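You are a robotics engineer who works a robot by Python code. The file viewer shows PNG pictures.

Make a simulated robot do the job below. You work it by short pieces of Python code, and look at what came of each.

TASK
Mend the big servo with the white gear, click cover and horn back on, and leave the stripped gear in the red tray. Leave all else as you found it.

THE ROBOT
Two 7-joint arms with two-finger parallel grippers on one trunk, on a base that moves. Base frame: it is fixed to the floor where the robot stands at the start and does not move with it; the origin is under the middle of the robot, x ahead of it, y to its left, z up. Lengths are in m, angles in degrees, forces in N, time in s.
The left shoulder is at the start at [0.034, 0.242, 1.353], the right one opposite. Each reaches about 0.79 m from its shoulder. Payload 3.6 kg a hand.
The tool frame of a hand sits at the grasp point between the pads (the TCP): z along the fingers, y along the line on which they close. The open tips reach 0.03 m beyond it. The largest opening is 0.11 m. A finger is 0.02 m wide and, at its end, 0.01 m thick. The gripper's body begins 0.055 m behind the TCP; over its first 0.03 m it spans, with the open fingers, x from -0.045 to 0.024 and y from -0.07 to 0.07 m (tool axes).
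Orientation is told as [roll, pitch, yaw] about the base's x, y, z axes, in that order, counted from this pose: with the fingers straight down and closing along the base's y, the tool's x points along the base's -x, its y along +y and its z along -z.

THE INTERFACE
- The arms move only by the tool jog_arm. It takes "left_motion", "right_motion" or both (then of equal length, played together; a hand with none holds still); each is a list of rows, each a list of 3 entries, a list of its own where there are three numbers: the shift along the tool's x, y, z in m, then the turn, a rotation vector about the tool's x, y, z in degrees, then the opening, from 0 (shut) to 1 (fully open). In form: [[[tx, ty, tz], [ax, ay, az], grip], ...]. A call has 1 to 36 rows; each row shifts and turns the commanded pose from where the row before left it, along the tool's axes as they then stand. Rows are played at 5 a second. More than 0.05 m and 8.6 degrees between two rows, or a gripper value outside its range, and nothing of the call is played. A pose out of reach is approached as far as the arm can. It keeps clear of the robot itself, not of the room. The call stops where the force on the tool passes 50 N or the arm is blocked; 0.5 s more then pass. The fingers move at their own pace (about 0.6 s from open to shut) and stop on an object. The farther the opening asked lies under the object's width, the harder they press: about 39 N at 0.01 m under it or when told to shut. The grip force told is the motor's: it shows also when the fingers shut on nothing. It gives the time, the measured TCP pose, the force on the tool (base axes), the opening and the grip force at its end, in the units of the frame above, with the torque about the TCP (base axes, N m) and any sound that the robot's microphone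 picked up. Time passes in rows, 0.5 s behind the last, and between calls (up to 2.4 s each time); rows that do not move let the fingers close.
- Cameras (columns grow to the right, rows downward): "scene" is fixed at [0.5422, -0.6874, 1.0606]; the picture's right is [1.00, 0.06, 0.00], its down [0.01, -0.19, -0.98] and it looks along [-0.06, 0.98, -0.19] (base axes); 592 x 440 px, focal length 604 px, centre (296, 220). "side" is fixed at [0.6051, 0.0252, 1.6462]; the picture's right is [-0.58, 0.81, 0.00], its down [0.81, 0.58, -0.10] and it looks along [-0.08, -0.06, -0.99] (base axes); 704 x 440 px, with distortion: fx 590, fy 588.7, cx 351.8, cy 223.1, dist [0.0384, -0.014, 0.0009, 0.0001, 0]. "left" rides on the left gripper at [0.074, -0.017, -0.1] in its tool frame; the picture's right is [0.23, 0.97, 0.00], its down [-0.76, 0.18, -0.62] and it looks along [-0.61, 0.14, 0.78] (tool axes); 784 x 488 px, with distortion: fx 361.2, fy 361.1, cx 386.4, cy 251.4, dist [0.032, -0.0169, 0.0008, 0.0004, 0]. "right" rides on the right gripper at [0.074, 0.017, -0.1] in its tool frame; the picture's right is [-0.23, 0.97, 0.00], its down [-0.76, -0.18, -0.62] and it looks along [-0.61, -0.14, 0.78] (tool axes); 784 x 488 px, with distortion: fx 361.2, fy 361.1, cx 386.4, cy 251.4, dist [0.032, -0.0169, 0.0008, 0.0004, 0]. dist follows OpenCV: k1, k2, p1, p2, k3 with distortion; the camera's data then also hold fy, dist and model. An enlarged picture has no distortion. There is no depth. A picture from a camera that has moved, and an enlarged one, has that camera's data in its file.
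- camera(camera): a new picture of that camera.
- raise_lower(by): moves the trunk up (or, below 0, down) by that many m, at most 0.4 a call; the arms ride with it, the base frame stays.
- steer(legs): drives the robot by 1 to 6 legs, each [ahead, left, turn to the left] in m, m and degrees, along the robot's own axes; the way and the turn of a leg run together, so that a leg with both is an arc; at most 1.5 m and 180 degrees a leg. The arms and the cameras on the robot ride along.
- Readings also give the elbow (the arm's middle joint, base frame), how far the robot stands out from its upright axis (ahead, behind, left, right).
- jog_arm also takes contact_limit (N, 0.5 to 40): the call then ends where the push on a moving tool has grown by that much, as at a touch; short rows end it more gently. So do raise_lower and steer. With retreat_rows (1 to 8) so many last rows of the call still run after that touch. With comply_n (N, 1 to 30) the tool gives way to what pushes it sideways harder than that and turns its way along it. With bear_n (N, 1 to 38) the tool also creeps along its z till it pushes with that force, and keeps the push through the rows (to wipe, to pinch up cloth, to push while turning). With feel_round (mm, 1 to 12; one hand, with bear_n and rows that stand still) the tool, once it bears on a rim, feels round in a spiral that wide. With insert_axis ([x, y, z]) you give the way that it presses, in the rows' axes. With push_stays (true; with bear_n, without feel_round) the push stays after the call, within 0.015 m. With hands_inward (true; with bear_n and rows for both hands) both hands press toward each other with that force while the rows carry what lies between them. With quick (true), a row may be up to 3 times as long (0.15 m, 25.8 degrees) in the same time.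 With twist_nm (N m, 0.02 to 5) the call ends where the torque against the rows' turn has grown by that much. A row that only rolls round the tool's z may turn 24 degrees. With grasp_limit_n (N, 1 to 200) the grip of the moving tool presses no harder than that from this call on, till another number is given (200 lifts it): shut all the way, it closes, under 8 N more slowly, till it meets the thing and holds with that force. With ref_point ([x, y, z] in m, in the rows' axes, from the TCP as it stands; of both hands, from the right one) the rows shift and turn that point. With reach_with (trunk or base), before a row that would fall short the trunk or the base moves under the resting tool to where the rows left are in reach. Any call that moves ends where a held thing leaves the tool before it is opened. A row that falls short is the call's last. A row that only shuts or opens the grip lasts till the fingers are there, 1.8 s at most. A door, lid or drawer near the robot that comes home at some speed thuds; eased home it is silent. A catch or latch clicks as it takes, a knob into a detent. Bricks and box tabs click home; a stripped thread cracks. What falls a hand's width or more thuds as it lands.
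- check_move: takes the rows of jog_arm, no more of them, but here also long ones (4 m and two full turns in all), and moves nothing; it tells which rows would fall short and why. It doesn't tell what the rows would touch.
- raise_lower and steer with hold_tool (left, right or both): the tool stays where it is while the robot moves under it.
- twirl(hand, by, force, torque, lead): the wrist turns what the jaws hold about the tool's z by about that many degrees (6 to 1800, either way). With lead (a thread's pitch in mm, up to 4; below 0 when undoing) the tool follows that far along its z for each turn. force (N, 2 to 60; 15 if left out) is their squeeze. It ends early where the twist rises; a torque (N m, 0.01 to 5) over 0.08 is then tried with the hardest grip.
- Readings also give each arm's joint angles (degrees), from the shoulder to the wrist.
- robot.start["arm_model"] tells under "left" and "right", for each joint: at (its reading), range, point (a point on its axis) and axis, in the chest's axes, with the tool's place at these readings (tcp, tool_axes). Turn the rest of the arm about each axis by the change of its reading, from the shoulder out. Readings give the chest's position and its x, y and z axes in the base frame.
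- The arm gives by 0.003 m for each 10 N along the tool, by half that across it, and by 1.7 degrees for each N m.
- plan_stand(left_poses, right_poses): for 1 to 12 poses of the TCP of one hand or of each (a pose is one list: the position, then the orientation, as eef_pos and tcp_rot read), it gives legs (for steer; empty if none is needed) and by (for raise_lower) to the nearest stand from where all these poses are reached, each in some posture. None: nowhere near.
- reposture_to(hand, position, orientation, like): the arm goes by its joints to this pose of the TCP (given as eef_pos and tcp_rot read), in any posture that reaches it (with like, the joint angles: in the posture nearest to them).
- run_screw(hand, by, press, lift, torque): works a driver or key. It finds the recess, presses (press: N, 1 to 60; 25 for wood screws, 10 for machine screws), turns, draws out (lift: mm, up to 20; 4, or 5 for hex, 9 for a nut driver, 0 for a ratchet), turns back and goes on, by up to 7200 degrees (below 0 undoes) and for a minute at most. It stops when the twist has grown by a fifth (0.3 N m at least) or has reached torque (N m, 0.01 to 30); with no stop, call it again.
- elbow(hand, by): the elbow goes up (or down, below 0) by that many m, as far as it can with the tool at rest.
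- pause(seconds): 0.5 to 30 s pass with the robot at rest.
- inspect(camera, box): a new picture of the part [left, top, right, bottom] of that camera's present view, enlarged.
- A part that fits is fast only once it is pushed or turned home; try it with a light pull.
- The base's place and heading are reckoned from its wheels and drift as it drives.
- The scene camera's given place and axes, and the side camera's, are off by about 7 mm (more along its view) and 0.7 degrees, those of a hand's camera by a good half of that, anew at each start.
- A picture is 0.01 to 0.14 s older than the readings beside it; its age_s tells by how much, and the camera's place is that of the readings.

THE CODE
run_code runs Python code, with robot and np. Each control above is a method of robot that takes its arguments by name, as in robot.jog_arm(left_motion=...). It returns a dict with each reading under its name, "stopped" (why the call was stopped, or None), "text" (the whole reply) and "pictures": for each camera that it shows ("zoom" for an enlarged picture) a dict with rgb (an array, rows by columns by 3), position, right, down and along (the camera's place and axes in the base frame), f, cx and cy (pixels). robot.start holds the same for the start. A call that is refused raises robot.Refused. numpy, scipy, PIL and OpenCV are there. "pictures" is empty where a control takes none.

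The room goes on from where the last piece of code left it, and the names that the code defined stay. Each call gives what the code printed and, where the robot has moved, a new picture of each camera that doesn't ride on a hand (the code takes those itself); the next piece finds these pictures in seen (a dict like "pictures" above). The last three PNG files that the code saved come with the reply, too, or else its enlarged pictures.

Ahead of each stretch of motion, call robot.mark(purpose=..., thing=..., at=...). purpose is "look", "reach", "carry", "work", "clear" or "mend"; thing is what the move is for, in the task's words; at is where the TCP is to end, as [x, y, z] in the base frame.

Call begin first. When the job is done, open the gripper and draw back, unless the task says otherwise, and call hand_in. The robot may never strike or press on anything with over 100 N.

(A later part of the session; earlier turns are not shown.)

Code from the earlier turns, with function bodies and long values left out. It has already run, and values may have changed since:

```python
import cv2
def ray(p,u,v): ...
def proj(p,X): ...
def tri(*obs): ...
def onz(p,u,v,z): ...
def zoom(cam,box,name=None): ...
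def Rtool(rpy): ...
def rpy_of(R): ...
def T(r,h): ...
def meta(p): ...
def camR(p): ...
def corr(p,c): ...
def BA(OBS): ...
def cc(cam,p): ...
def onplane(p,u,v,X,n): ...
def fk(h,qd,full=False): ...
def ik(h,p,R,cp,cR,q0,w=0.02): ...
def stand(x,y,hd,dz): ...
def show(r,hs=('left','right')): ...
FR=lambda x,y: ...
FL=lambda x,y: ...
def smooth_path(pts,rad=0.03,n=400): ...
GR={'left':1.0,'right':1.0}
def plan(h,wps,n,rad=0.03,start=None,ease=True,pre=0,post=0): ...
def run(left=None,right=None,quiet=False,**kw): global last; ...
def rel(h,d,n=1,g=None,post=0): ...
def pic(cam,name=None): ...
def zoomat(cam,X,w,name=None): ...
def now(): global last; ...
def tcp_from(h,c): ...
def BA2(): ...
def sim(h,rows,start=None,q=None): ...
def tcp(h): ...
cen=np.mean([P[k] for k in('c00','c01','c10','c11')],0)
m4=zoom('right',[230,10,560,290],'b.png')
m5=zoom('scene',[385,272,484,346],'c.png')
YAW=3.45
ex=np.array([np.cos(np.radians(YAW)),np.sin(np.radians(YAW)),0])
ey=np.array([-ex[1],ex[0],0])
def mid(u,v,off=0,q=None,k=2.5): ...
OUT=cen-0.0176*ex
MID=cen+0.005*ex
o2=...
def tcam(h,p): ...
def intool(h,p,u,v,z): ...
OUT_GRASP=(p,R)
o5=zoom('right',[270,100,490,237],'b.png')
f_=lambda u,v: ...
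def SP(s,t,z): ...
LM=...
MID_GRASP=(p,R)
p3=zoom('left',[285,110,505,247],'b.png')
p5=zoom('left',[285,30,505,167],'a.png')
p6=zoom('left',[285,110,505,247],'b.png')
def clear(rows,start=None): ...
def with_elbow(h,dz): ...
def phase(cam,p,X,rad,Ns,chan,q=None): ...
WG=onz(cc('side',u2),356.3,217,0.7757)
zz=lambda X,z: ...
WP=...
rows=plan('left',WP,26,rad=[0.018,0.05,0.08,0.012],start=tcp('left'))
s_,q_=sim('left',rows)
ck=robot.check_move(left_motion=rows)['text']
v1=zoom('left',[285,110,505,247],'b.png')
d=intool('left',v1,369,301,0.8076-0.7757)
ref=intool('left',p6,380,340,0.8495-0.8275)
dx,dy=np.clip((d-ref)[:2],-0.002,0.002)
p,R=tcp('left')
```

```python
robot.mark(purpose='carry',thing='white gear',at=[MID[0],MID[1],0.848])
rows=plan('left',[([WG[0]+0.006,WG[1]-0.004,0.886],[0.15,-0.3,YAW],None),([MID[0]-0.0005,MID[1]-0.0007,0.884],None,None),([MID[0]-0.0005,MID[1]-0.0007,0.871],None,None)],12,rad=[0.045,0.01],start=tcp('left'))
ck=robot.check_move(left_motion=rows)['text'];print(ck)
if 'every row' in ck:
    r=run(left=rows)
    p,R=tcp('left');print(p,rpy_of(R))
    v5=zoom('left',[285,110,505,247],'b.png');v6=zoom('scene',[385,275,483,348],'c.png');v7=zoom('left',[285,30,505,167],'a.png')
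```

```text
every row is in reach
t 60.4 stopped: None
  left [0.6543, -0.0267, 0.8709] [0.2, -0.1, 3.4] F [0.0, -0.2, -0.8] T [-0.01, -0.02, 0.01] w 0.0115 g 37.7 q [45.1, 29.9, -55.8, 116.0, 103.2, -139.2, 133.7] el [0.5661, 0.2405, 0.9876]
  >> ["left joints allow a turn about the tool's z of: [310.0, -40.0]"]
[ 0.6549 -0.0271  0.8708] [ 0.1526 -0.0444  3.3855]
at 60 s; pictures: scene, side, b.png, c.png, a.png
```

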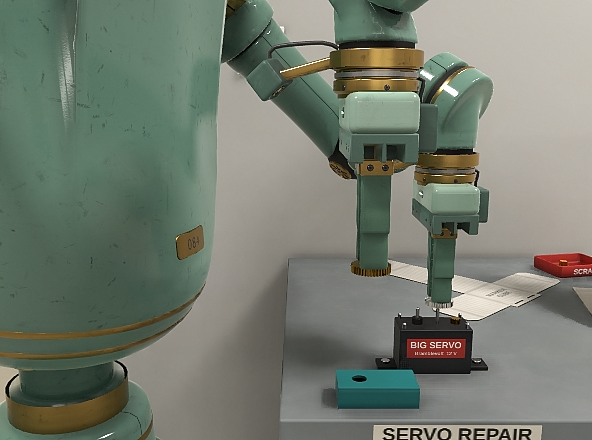

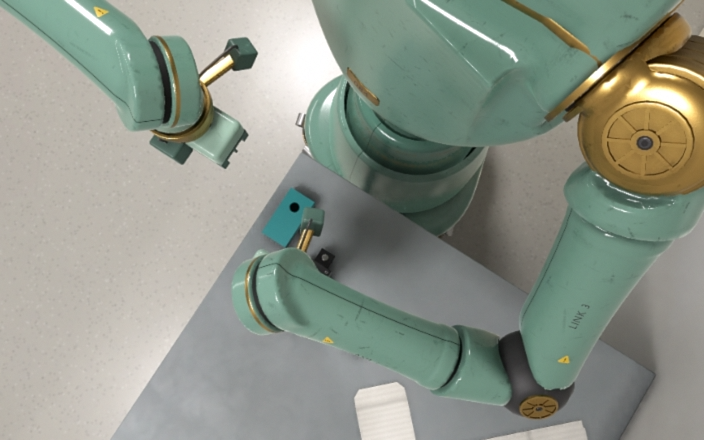

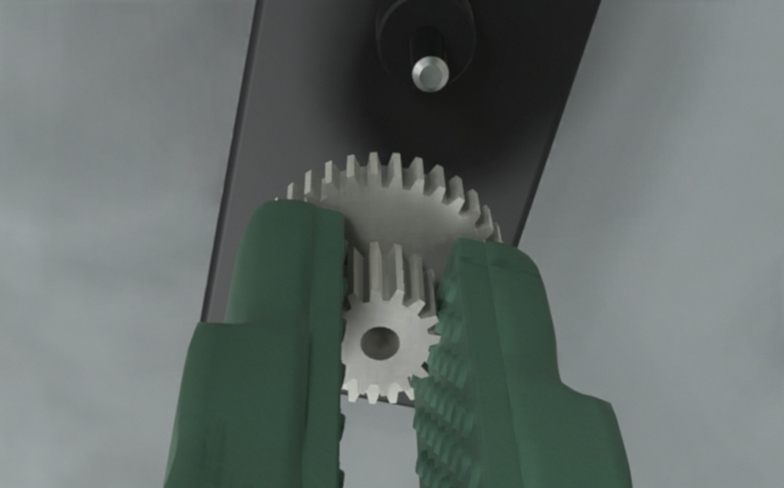

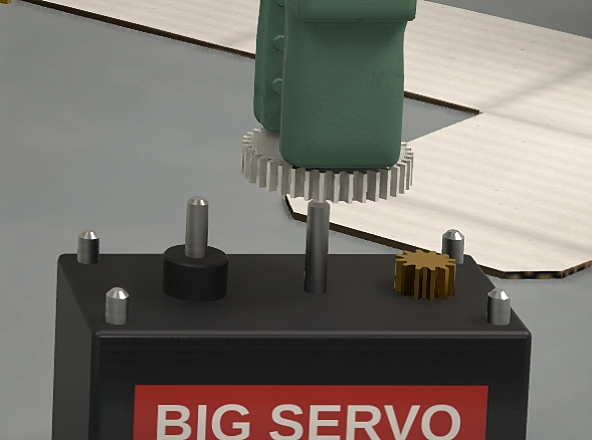

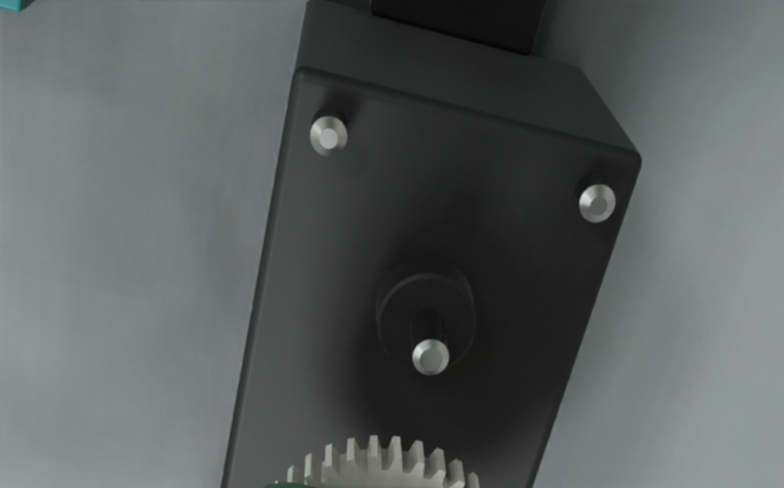

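```python
def handpos(h,obs,R):
    A=np.zeros((3,3));b=np.zeros(3)
    for p_,u,v,X in obs:
        o,d=ray(tcam(h,p_),u,v);o=R@o;d=R@d;M=np.eye(3)-np.outer(d,d);A+=M;b+=M@(X-o)
    return np.linalg.solve(A,b)
def sv(X): return np.array([(X-cen)@ex*1000,(X-cen)@ey*1000,X[2]*1000]).round(2)
R0_=MID_GRASP[1];pp=handpos('left',[(p5,313,201,LM['d00']),(p5,617,273,LM['d01']),(p3,428.5,164,LM['out']),(p3,377.5,347,LM['mid'])],R0_);print('ref',sv(pp),sv(pp+R0_@ref))
print(intool('left',p3,428.5,164,0.8495-0.8291)*1000,intool('left',v5,430.5,76,0.8708-0.8291)*1000)
pp=handpos('left',[(v7,329,139,LM['d00']),(v7,598.5,206,LM['d01']),(v5,430.5,76,LM['out'])],R);g=intool('left',v5,380,343.5,0.0204);print('now',sv(pp),g*1000,sv(pp+R@g))
print('scene',sv(mid(327,158,0,cc('scene',v6),1)),sv(mid(319,201,0,cc('scene',v6),1)),sv(mid(335,203,-0.0158,cc('scene',v6),1)))
```

```text
ref [  4.24  -0.19 850.42] [  4.37   0.14 828.42]
[22.1411 -0.1144 20.4   ] [23.3712  0.7019 41.7   ]
now [  5.29  -1.05 872.25] [ 0.4325  0.0994 20.4   ] [  4.87  -0.89 851.85]
scene [  6.16  -0.   837.18] [  5.06   0.   828.79] [  4.17 -15.8  833.92]
at 60 s; pictures: none, as the robot has not moved
```

```python
g=GR['left']
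r=run(left=[[[0.0008,0.0009,0.002],[0,0,0],g]]+[[[0,0,0.0032],[0,0,0],g] for _ in range(7)],contact_limit=5)
p,R=tcp('left');print(p,rpy_of(R))
v8=zoom('left',[285,110,505,247],'b.png');v9=zoom('scene',[385,275,483,348],'c.png')
```

```text
t 62.3 stopped: None
  left [0.6539, -0.0253, 0.849] [0.2, -0.2, 3.4] F [1.1, -0.2, 3.6] T [0.01, -0.09, -0.02] w 0.0115 g 37.3 q [41.1, 29.0, -54.5, 114.2, 96.5, -136.2, 128.6] el [0.5545, 0.242, 0.9768]
  >> ["left joints allow a turn about the tool's z of: [300.0, -40.0]"]
[ 0.6538 -0.0256  0.8488] [ 0.1201 -0.1634  3.4016]
at 62 s; pictures: scene, side, b.png, c.png
```

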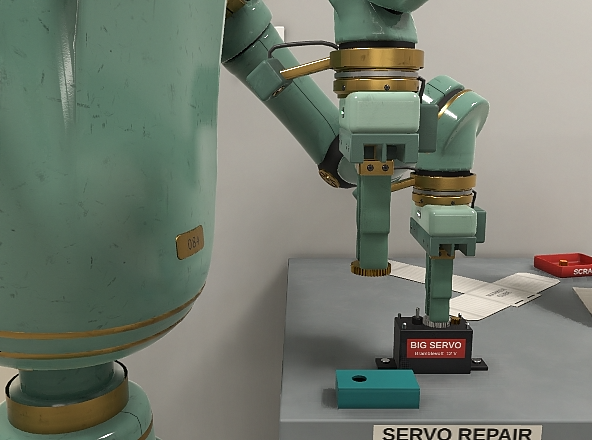

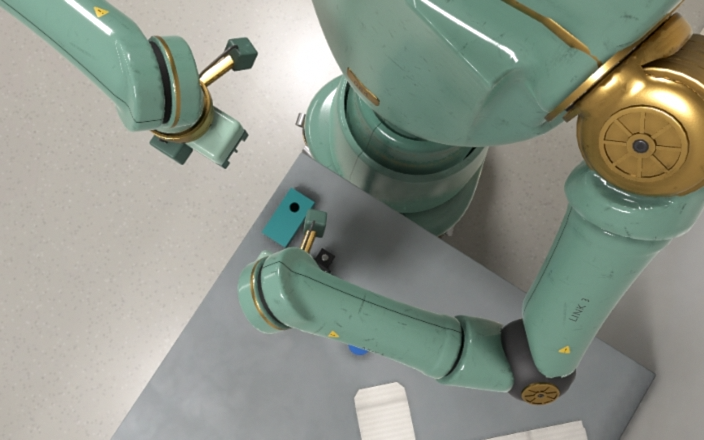

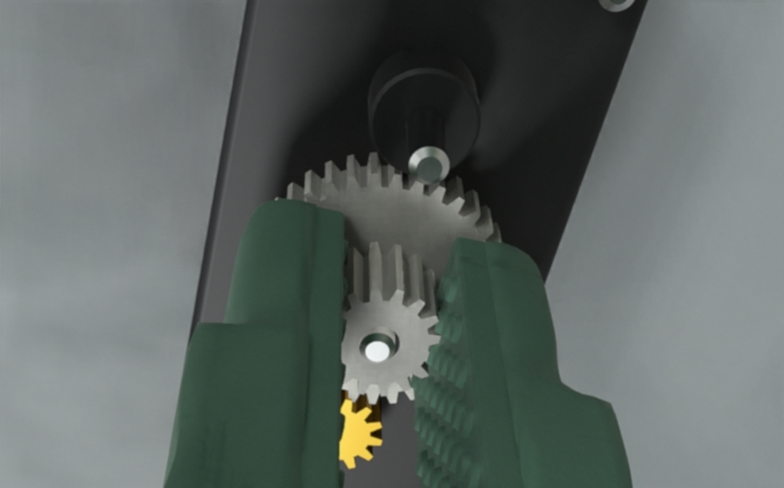

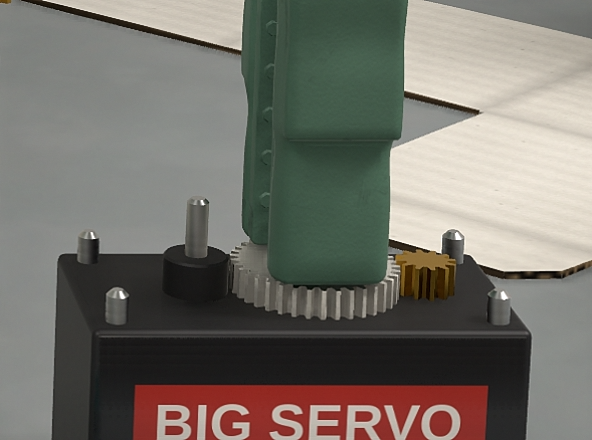

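```python
robot.mark(purpose='clear',thing='white gear',at=[0.695,0.135,0.86])
r=run(left=[[[0,0,0],[0,0,0],0.22]],quiet=True)
robot.mark(purpose='carry',thing='output gear',at=[OUT[0],OUT[1],0.856])
lr=plan('left',[([MID[0],MID[1],0.885],[0,0,YAW],0.25),([0.695,0.135,0.86],None,0.44)],9,rad=0.016,start=tcp('left'),post=6)
rr=plan('right',[([0.631,-0.0268,0.895],[0,-0.05,3.4],None),([0.631,-0.0268,0.873],None,None)],11,rad=0.015,start=tcp('right'),pre=4)
sim('left',lr)
ck=robot.check_move(left_motion=lr,right_motion=rr)['text'];print(ck)
if 'every row' in ck:
    r=run(left=lr,right=rr)
    p,R=tcp('right');print(p,rpy_of(R))
    x1=zoom('right',[270,100,490,237],'b.png');x2=zoom('scene',[385,275,483,348],'c.png')
```

```text
end q [  29.   51.  -34.  116.   98. -125.  101.] elbow end [0.505 0.351 1.015] max y 0.351 err 0.0
every row is in reach
t 67.1 stopped: None
  left [0.6929, 0.1365, 0.8564] [-0.1, 0.0, 3.6] F [-0.3, -0.4, -0.5] T [0.01, -0.01, -0.01] w 0.0486 g 0.1 q [28.0, 50.3, -32.7, 116.3, 97.7, -124.8, 100.4] el [0.5003, 0.352, 1.0105]
  right [0.6318, -0.0264, 0.8719] [0.1, -0.1, 3.4] F [0.0, -0.1, -0.7] T [0.04, 0.01, 0.01] w 0.0171 g 38.9 q [80.9, -10.4, -99.0, 80.6, -135.3, 98.1, -131.6] el [0.5608, -0.3055, 1.1118]
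  >> ["left joints allow a turn about the tool's z of: [280.0, -70.0]", "right joints allow a turn about the tool's z of: [320.0, -50.0]"]
[ 0.6322 -0.0266  0.8725] [ 0.0339 -0.0596  3.36  ]
at 67 s; pictures: scene, side, b.png, c.png
```

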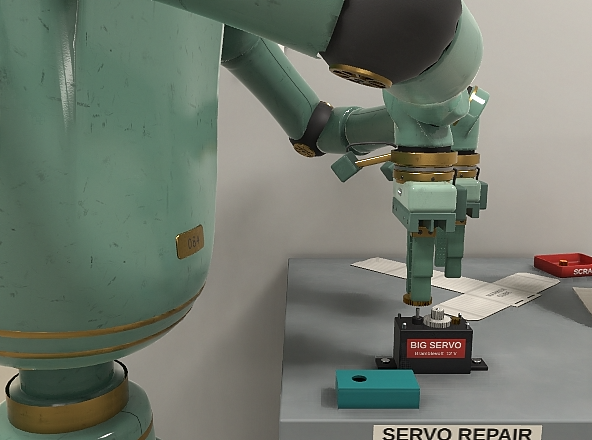

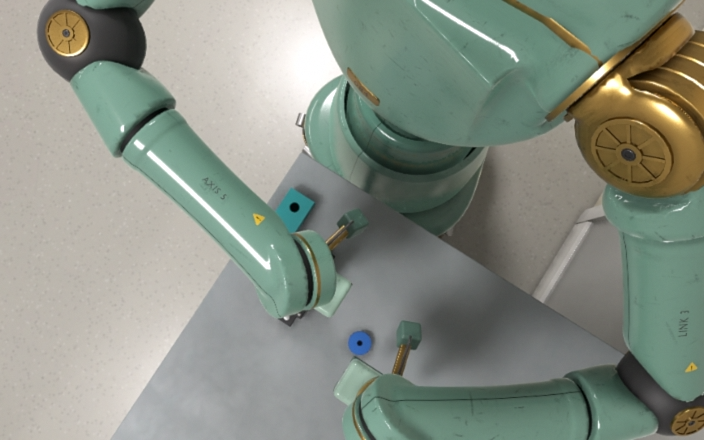

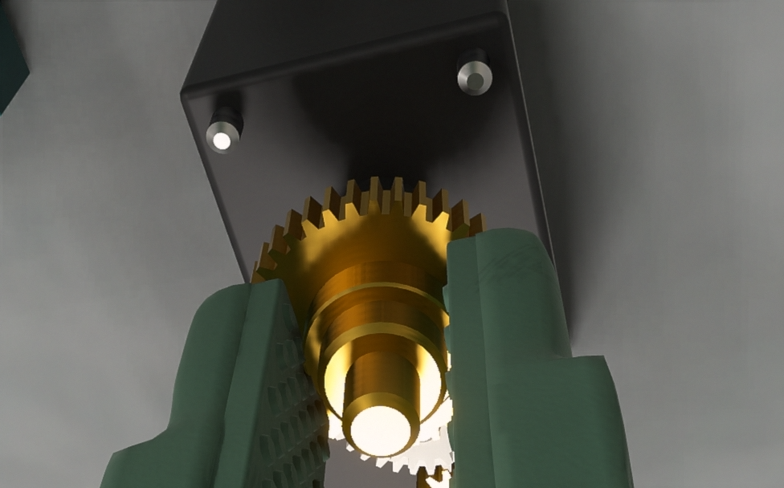

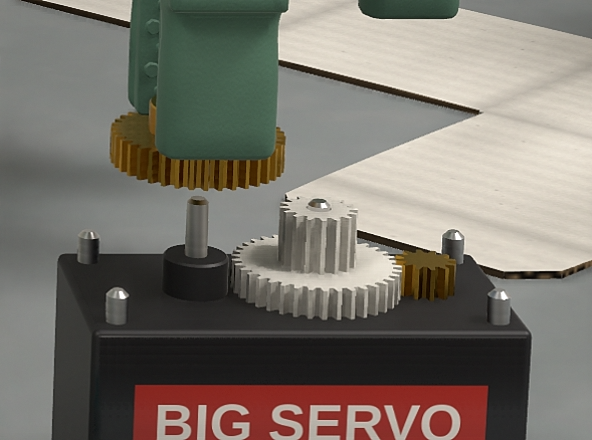

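```python
for nme,p_,a,b,z,R_ in(('ref',o5,(207,195),(486.5,130),0.856,OUT_GRASP[1]),('now',x1,(222,141),(475.5,81),0.8725,R)):
    print(nme,sv(handpos('right',[(p_,*a,LM['d00']),(p_,*b,LM['d01'])],R_)),(intool('right',p_,*a,z-0.8174)+intool('right',p_,*b,z-0.8174))*500)
print('scene',sv(mid(198,145,0,cc('scene',x2),1)),sv(mid(197,198.5,0,cc('scene',x2),1)),sv(mid(206,190,-0.0163,cc('scene',x2),1)))
```

```text
ref [-17.61   0.68 856.45] [17.4972 -0.6358 38.6   ]
now [-18.38   1.39 874.44] [17.2448 -1.1821 55.1   ]
scene [-17.92   0.   839.62] [-17.69  -0.   829.2 ] [-19.48 -16.3  836.49]
at 67 s; pictures: none, as the robot has not moved
```

```python
g=GR['right']
r=run(right=[[[-0.0002,-0.0005,0.002],[0,0,0],g]]+[[[0,0,0.0035],[0,0,0],g] for _ in range(5)],contact_limit=5)
p,R=tcp('right');print(p,rpy_of(R))
x3=zoom('right',[270,100,490,237],'b.png');x4=zoom('scene',[385,275,483,348],'c.png')
```

```text
t 69.1 stopped: stopped in row 6 (right hand): the force on the tool changed by as much as was asked; the commanded pose now lies on the row's line, as far along as the tool got
  right [0.6302, -0.0268, 0.8555] [0.1, -0.2, 3.4] F [1.9, 0.9, -1.5] T [0.02, -0.03, 0.06] w 0.0171 g 39.0 q [79.2, -10.5, -100.3, 79.2, -135.9, 96.1, -131.3] el [0.5604, -0.3019, 1.1034]
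  >> ["right joints allow a turn about the tool's z of: [320.0, -50.0]", "stopped in row 6 (right hand): the force on the tool changed by as much as was asked; the commanded pose now lies on the row's line, as far along as the tool got"]
[ 0.6314 -0.0269  0.8555] [ 0.0952 -0.2178  3.3905]
at 69 s; pictures: scene, side, b.png, c.png
```

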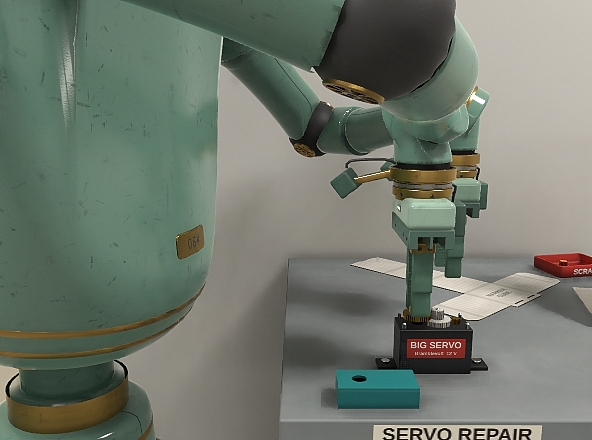

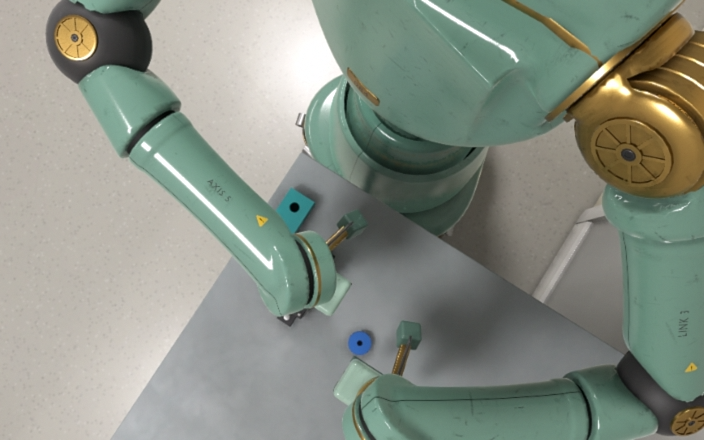

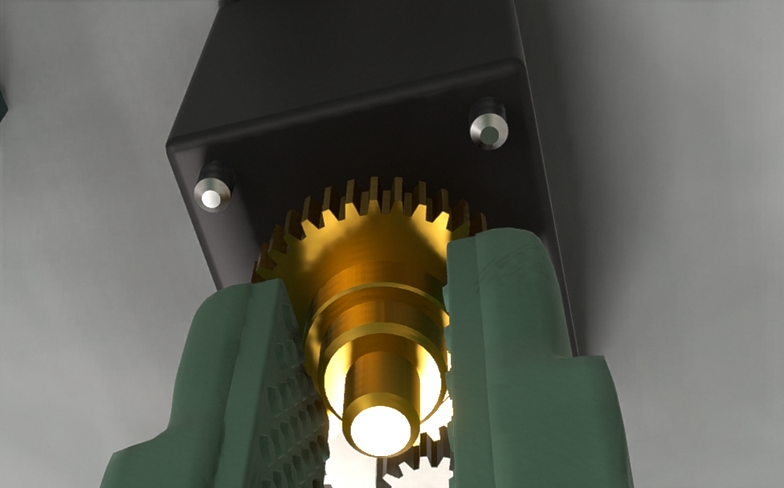

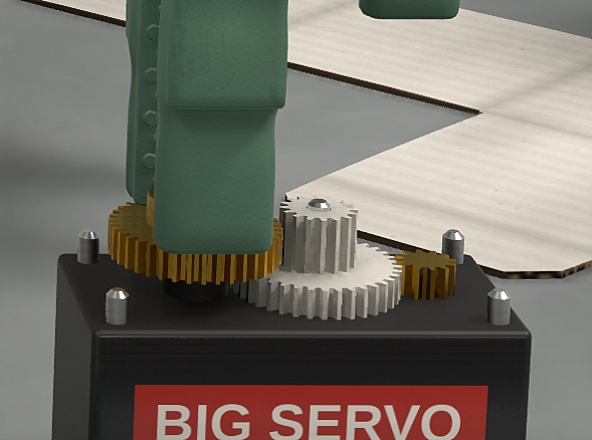

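```python
robot.mark(purpose='clear',thing='output gear',at=[OUT[0],OUT[1],0.89])
r=run(right=[[[0,0,0],[0,0,0],0.28]],quiet=True)
cs=np.array([0.5806,-0.1074,0.795])
robot.mark(purpose='reach',thing='cover',at=cs.tolist())
rows=plan('right',[([OUT[0],OUT[1],0.893],[0,0,YAW],0.32),([cs[0],cs[1],0.885],None,0.53),(cs,None,0.51)],12,rad=[0.014,0.04],start=tcp('right'))
r=run(right=rows)
p,R=tcp('right');print(p,rpy_of(R))
y1=zoom('side',[250,244,368,318],'a.png');y2=zoom('right',[230,10,560,290],'b.png');y3=zoom('scene',[325,295,485,415],'c.png')
```

```text
t 72.7 stopped: None
  right [0.5799, -0.1069, 0.794] [0.0, 0.1, 3.5] F [-0.2, 0.0, 0.3] T [0.0, -0.02, 0.02] w 0.0578 g 0.0 q [73.3, 4.6, -106.3, 96.6, -143.8, 91.0, -123.2] el [0.5406, -0.3838, 1.0672]
  >> ["right joints allow a turn about the tool's z of: [310.0, -70.0]"]
[ 0.5808 -0.1071  0.7937] [-0.0342  0.1234  3.4475]
at 73 s; pictures: scene, side, a.png, b.png, c.png
```

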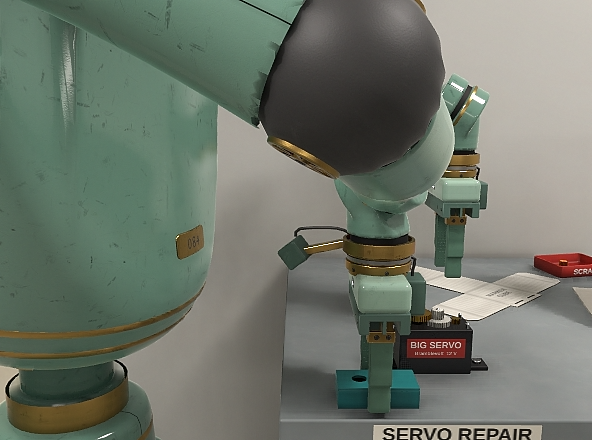

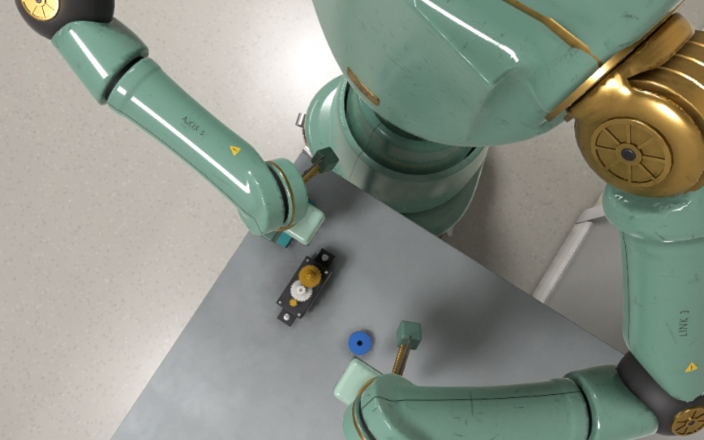

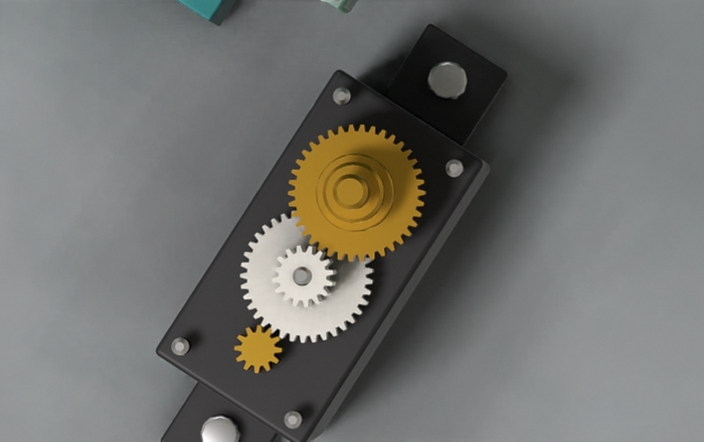

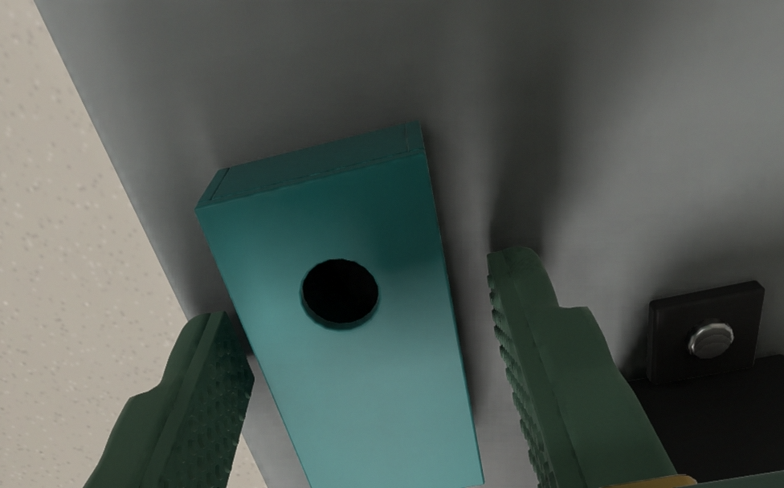

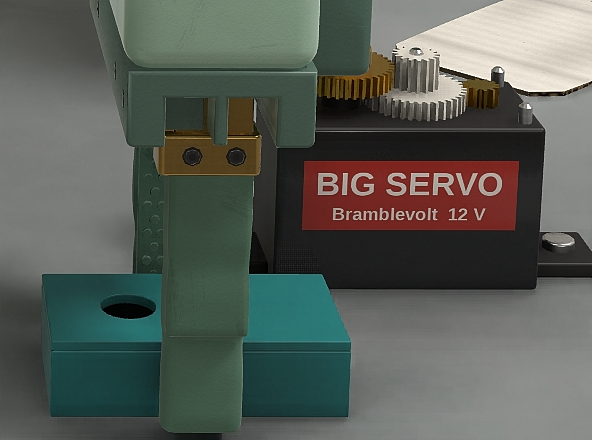

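```python
r=run(right=[[[0,0,0],[0,0,0],0.25]])
robot.mark(purpose='carry',thing='cover',at=[0.6478,-0.026,0.846])
rows=plan('right',[([cs[0]+0.004,cs[1]+0.003,0.899],[-0.05,0.12,YAW],None),([0.6475,-0.026,0.899],None,None),([0.6475,-0.026,0.867],None,None)],14,rad=[0.03,0.014],start=tcp('right'))
r=run(right=rows)
p,R=tcp('right');print(p,rpy_of(R))
y4=zoom('right',[230,10,560,290],'b.png');y5=zoom('scene',[385,272,484,346],'c.png');y6=zoom('right',[280,20,460,132],'a.png')
```

```text
t 73.3 stopped: None
  right [0.5798, -0.1072, 0.7944] [0.0, 0.2, 3.5] F [0.5, 0.6, 0.6] T [0.0, 0.01, 0.01] w 0.0413 g 39.1 q [73.4, 4.6, -106.3, 96.6, -143.7, 91.0, -123.3] el [0.5406, -0.3838, 1.0672]
  >> ["right joints allow a turn about the tool's z of: [310.0, -70.0]"]
t 76.5 stopped: None
  right [0.6466, -0.0243, 0.8665] [0.0, 0.2, 3.5] F [0.2, 0.7, -0.1] T [0.0, -0.01, -0.01] w 0.0413 g 39.2 q [80.9, -11.9, -99.5, 75.3, -133.5, 96.5, -134.6] el [0.5624, -0.2942, 1.113]
  >> ["right joints allow a turn about the tool's z of: [320.0, -40.0]"]
[ 0.6473 -0.0247  0.8663] [-0.048   0.1503  3.4858]
at 77 s; pictures: scene, side, b.png, c.png, a.png
```

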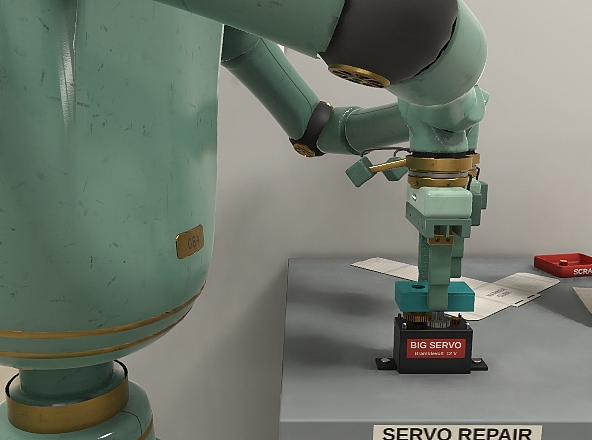

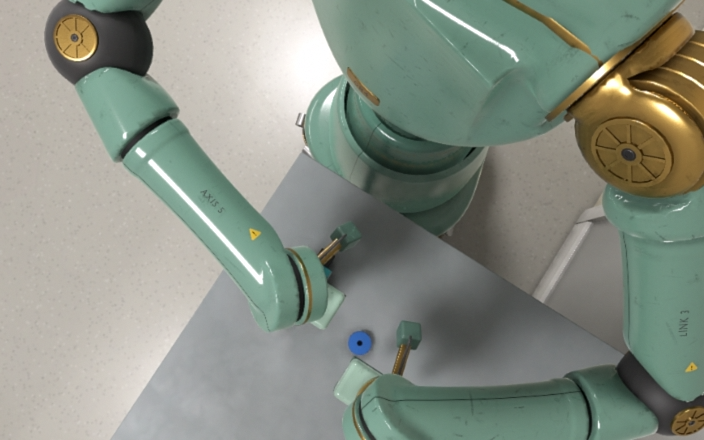

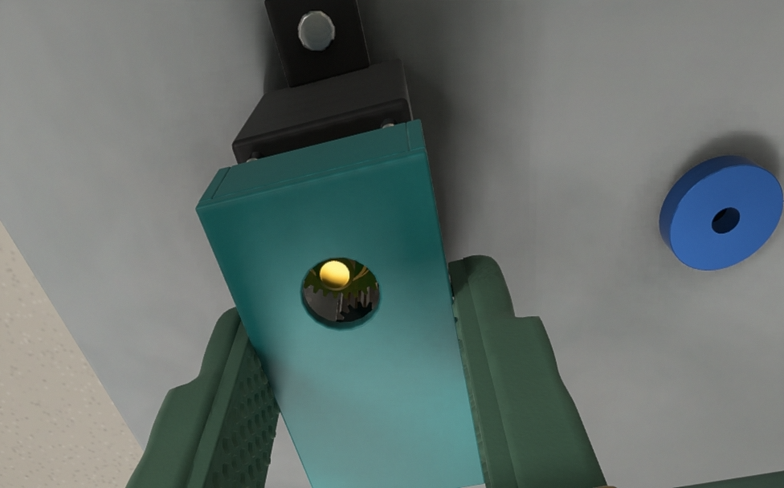

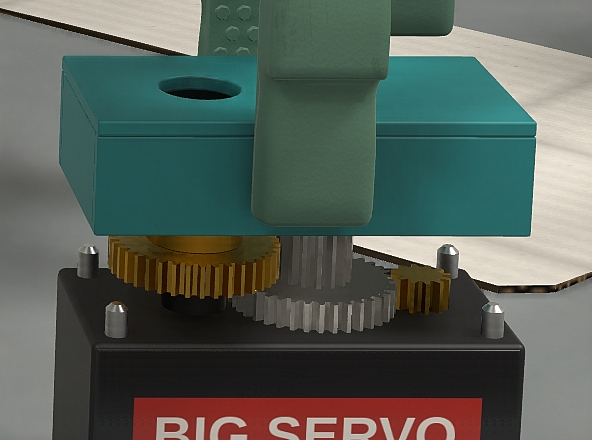

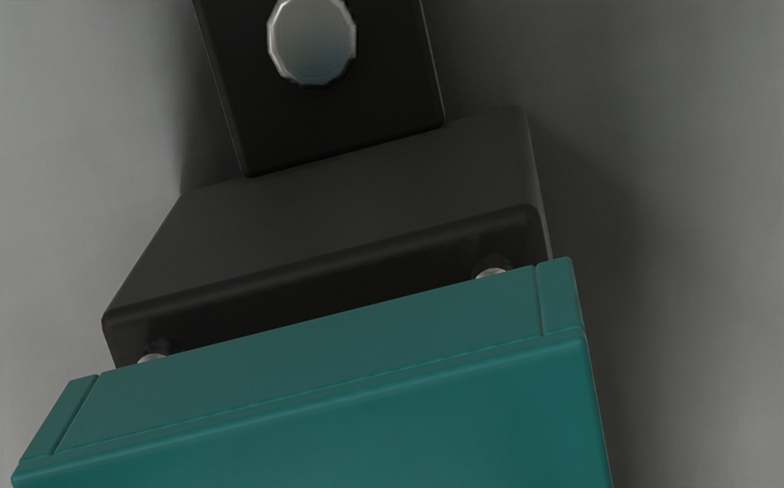

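```python
print('ref shaft',intool('right',m4,337.5,320.5,0.8466-0.8445)*1000,'hole',intool('right',o2,340,289.5,0.0136)*1000,'bolt',intool('right',m4,317,38,0.8466-0.767)*1000)
print('now shaft',intool('right',y4,334.5,274,0.8665-0.8445)*1000,'hole',intool('right',y4,340.5,292.5,0.0131)*1000,'bolt',intool('right',y4,316.5,31,0.8665-0.767)*1000)
q=cc('scene',y5);print(sv(mid(95,235,-0.021,q,1)),sv(mid(531.5,236,-0.021,q,1)))
q=cc('scene',m5);print(sv(mid(92,343,-0.021,q,1)),sv(mid(527.5,343,-0.021,q,1)))
```

```text
ref shaft [16.5709 -0.0967  2.1   ] hole [16.8201 -0.1466 13.6   ] bolt [50.7379  0.0779 79.6   ]
now shaft [16.3929 -1.8466 22.    ] hole [16.4272 -0.1296 13.1   ] bolt [50.1491 -1.8336 99.5   ]
[-40.23 -21.   832.34] [ 39.61 -21.   832.43]
[-40.06 -21.   811.47] [ 40.06 -21.   811.76]
at 77 s; pictures: none, as the robot has not moved
```

```python
g=GR['right']
r=run(right=[[[0,-0.0016,0.003],[0,0,0],g]]+[[[0,0,0.0038],[0,0,0],g] for _ in range(5)],contact_limit=7)
p,R=tcp('right');print(p,rpy_of(R))
y7=zoom('right',[230,10,560,290],'b.png');y8=zoom('scene',[385,272,484,346],'c.png')
```

```text
t 78.1 stopped: None
  right [0.6467, -0.0266, 0.8466] [0.1, 0.1, 3.5] F [2.1, 3.2, 2.7] T [0.06, -0.09, 0.01] w 0.0413 g 39.2 q [78.8, -11.8, -100.8, 73.8, -134.2, 94.1, -134.4] el [0.5586, -0.2935, 1.1031]
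  >> ["right joints allow a turn about the tool's z of: [320.0, -40.0]", 'heard: snap']
[ 0.6476 -0.0263  0.8469] [-0.0159  0.0391  3.4462]
at 78 s; pictures: scene, side, b.png, c.png
```

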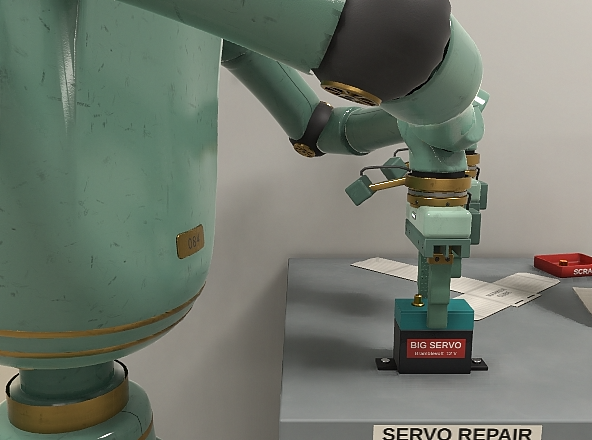

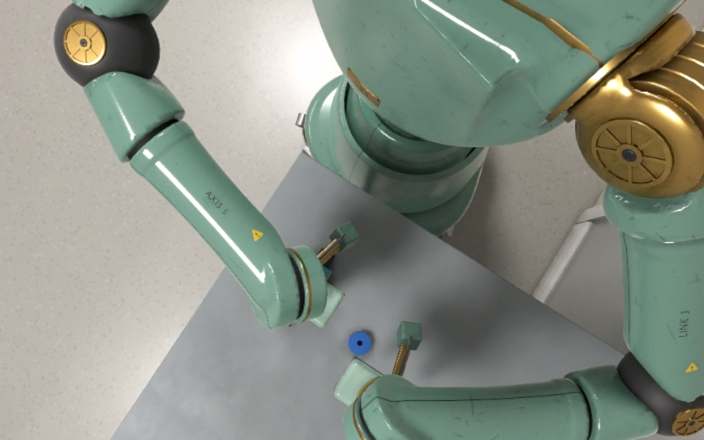

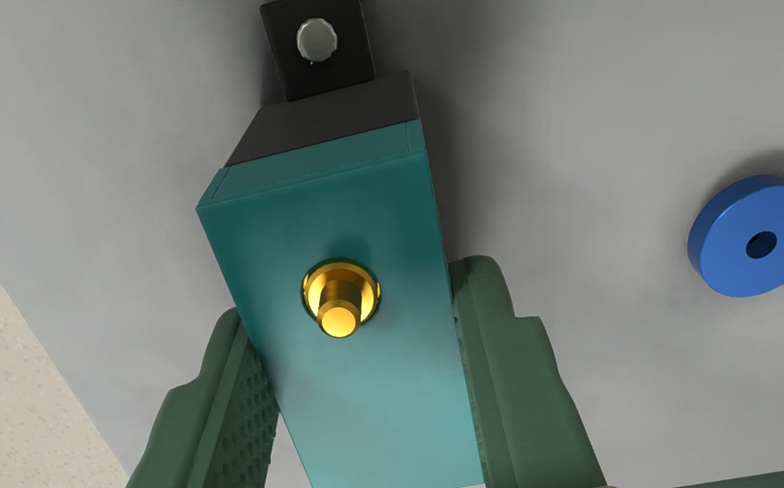

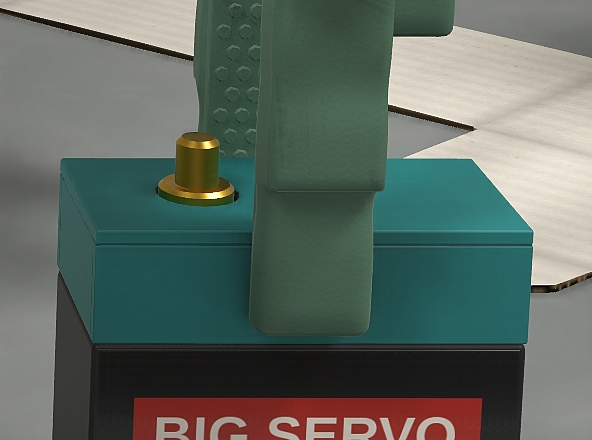

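```python
robot.mark(purpose='work',thing='cover',at=[0.6476,-0.026,0.846])
Z=[[0,0,0],[0,0,0],g]
r=run(right=[[[-0.0002,0.0003,0.003],[0,0,0],g]])
r=run(right=[[[0,0,-0.003],[0,0,0],g],[[0,0,-0.002],[0,0,0],g],Z,Z])
y9=zoom('scene',[385,272,484,346],'c.png')
```

```text
t 78.6 stopped: None
  right [0.6467, -0.0266, 0.8466] [0.0, 0.1, 3.5] F [3.5, 1.7, 13.4] T [-0.06, 0.08, 0.0] w 0.0413 g 39.4 q [78.8, -12.1, -100.9, 73.3, -134.1, 94.0, -134.6] el [0.5548, -0.2903, 1.104]
  >> ["right joints allow a turn about the tool's z of: [320.0, -40.0]"]
t 79.4 stopped: None
  right [0.6467, -0.0266, 0.8466] [0.0, 0.1, 3.5] F [1.5, 1.8, 2.0] T [0.02, -0.02, 0.0] w 0.0413 g 38.8 q [78.9, -11.9, -100.9, 73.7, -134.0, 94.0, -134.3] el [0.5569, -0.2924, 1.1036]
  >> ["right joints allow a turn about the tool's z of: [320.0, -40.0]"]
at 79 s; pictures: scene, side, c.png
```

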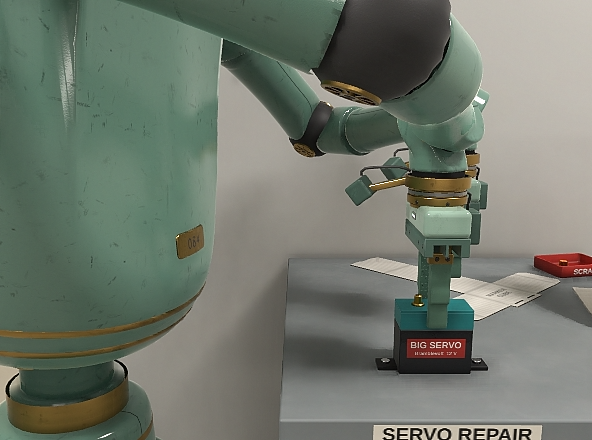

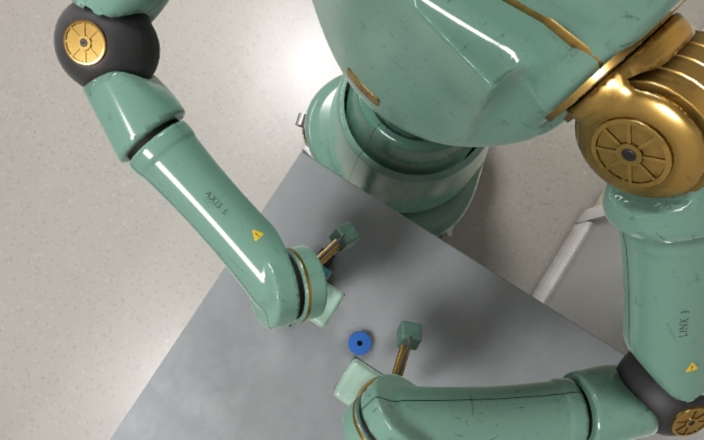

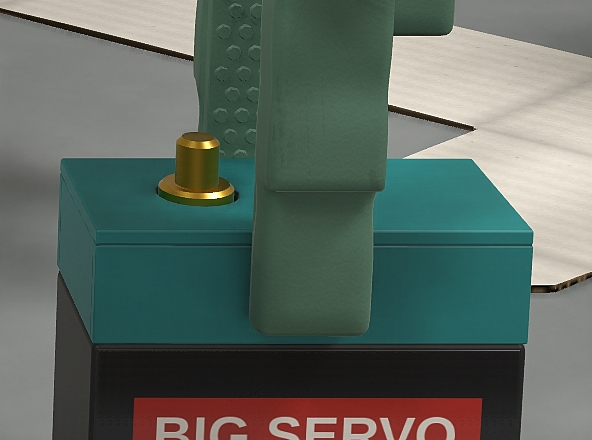

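```python
r=run(right=[[[0,0,-0.0018],[0,0,0],g],Z,Z])
y9=zoom('scene',[385,272,484,346],'c.png')
```

```text
t 80.1 stopped: None
  right [0.6467, -0.0266, 0.8466] [0.0, 0.1, 3.5] F [1.7, 2.4, -3.7] T [-0.02, -0.07, -0.02] w 0.0413 g 39.2 q [78.9, -11.9, -100.9, 73.8, -134.0, 94.0, -134.3] el [0.5569, -0.2924, 1.1036]
  >> ["right joints allow a turn about the tool's z of: [320.0, -40.0]"]
at 80 s; pictures: scene, side, c.png
```

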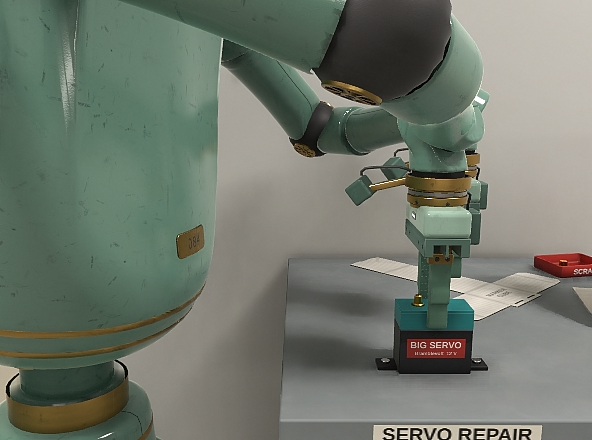

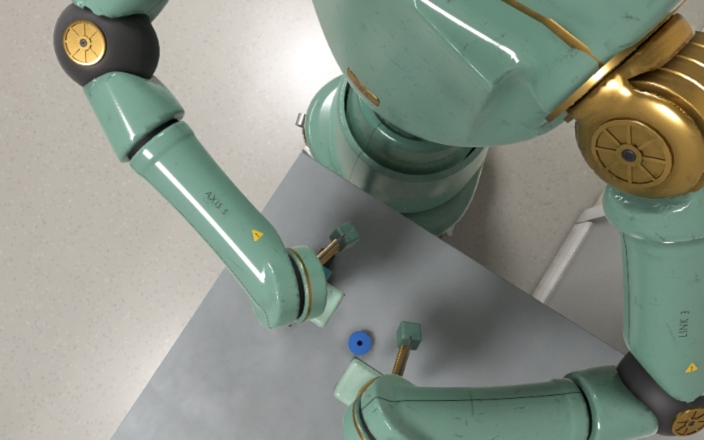

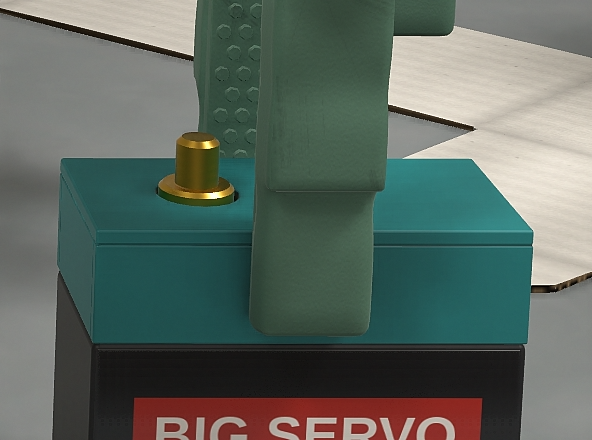

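```python
zh=zoom('side',[300,306,418,380]);im=zh['rgb'].astype(int)
m=((im[...,2]-im[...,0])>50).astype(np.uint8);cn=max(cv2.findContours(m,cv2.RETR_EXTERNAL,cv2.CHAIN_APPROX_NONE)[0],key=cv2.contourArea);el=cv2.fitEllipse(cn)
HP=onz(cc('side',zh),*el[0],0.765);print(el,HP)
assert np.linalg.norm(HP[:2]-[0.668,0.086])<0.004
robot.mark(purpose='clear',thing='cover',at=[0.565,-0.225,0.965])
r=run(right=[[[0,0,0],[0,0,0],0.5]],quiet=True)
robot.mark(purpose='reach',thing='horn',at=[HP[0],HP[1],0.792])
rr=plan('right',[([0.6476,-0.0265,0.905],[0,0,YAW],0.53),([0.565,-0.225,0.965],None,0.7)],11,rad=0.025,start=tcp('right'),post=2)
lr=plan('left',[([HP[0],HP[1],0.825],[0,0,YAW],None),([HP[0],HP[1],0.7925],None,0.42)],8,rad=0.016,start=tcp('left'),pre=5)
ck=robot.check_move(left_motion=lr,right_motion=rr)['text'];print(ck)
if 'every row' in ck:
    r=run(left=lr,right=rr)
    p,R=tcp('left');print(p,rpy_of(R))
    e1=zoom('left',[270,90,530,252],'b.png');e2=zoom('scene',[385,272,484,346],'c.png');e3=zoom('side',[250,244,368,318],'a.png')
```

```text
((354.91412353515625, 222.15036010742188), (137.6654815673828, 140.0173797607422), 177.54945373535156) [0.6685 0.0869 0.765 ]
every row is in reach
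t 85.0 stopped: None
  left [0.668, 0.0878, 0.7925] [0.0, 0.0, 3.7] F [-0.6, -0.6, 0.5] T [0.0, -0.04, -0.01] w 0.0454 g 0.1 q [23.2, 40.5, -37.9, 112.4, 82.4, -119.7, 99.2] el [0.4866, 0.3138, 0.968]
  right [0.5632, -0.224, 0.9674] [0.0, 0.1, 3.6] F [0.0, -0.5, 0.3] T [0.0, 0.0, 0.01] w 0.0764 g 0.1 q [93.8, 29.1, -95.5, 127.1, -129.8, 104.1, -129.4] el [0.5167, -0.5083, 1.1835]
  >> ["left joints allow a turn about the tool's z of: [270.0, -100.0]", "right joints allow a turn about the tool's z of: [330.0, -50.0]"]
[0.6678 0.0873 0.7922] [-0.043   0.0865  3.7065]
at 85 s; pictures: scene, side, b.png, c.png, a.png
```

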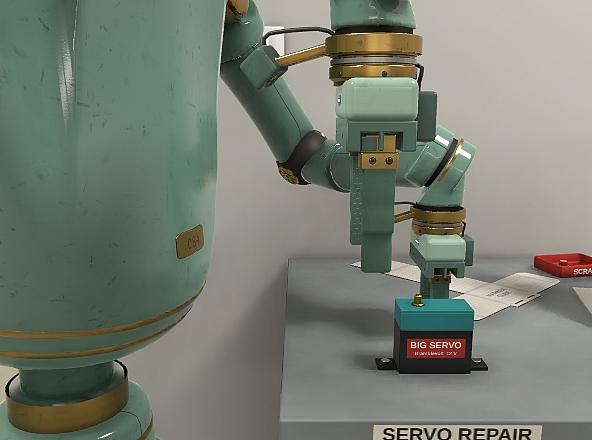

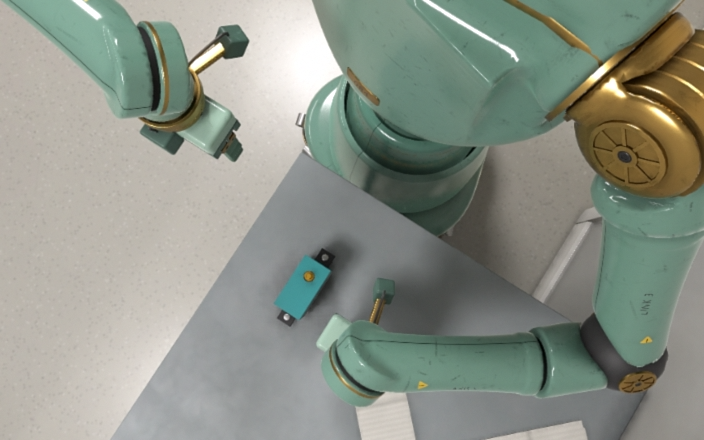

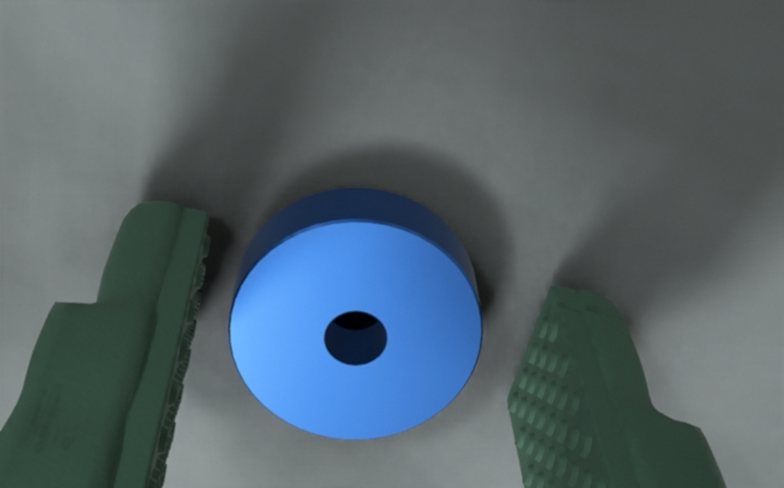

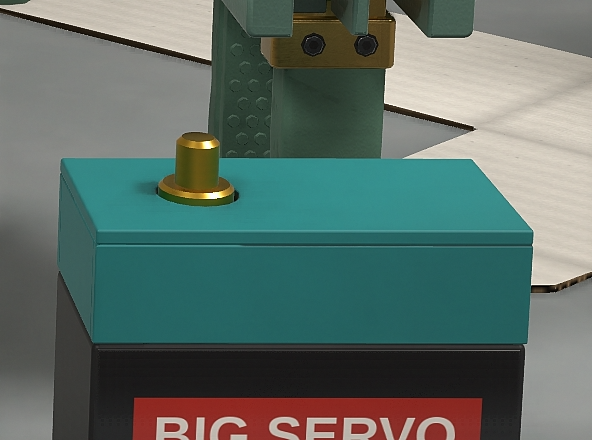

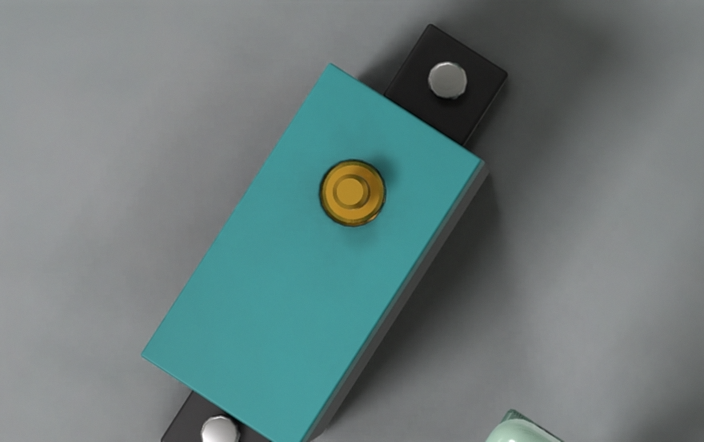

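```python
print(intool('left',e1,356,338,0.0225)*1000)
r=run(left=[[[0,0,0],[0,0,0],0.18]])
robot.mark(purpose='carry',thing='horn',at=[OUT[0],OUT[1],0.868])
rows=plan('left',[([HP[0]-0.002,HP[1]-0.008,0.896],[0,0.05,YAW],None),([0.6305,-0.0268,0.895],None,None),([0.6305,-0.0268,0.884],None,None)],12,rad=[0.05,0.008],start=tcp('left'))
ck=robot.check_move(left_motion=rows)['text'];print(ck)
if 'every row' in ck:
    r=run(left=rows)
    p,R=tcp('left');print(p,rpy_of(R))
    e4=zoom('left',[270,90,530,252],'b.png');e5=zoom('scene',[375,255,474,329],'c.png')
```

```text
[ 0.7524 -1.4622 22.5   ]
t 85.5 stopped: None
  left [0.667, 0.0875, 0.7911] [0.0, 0.0, 3.7] F [0.6, 0.3, -0.4] T [0.01, -0.03, -0.03] w 0.0327 g 38.7 q [23.1, 40.5, -37.9, 112.5, 82.3, -119.6, 99.2] el [0.4844, 0.314, 0.9684]
  >> ["left joints allow a turn about the tool's z of: [270.0, -100.0]"]
every row is in reach
t 88.2 stopped: None
  left [0.6308, -0.0273, 0.8839] [0.0, 0.1, 3.2] F [0.6, -0.9, 0.1] T [-0.01, 0.02, 0.01] w 0.0327 g 39.4 q [49.3, 32.6, -61.7, 121.4, 105.8, -136.5, 139.2] el [0.5814, 0.2495, 1.0076]
  >> ["left joints allow a turn about the tool's z of: [320.0, -30.0]"]
[ 0.6313 -0.028   0.8843] [-0.0181  0.0997  3.2114]
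at 88 s; pictures: scene, side, b.png, c.png
```

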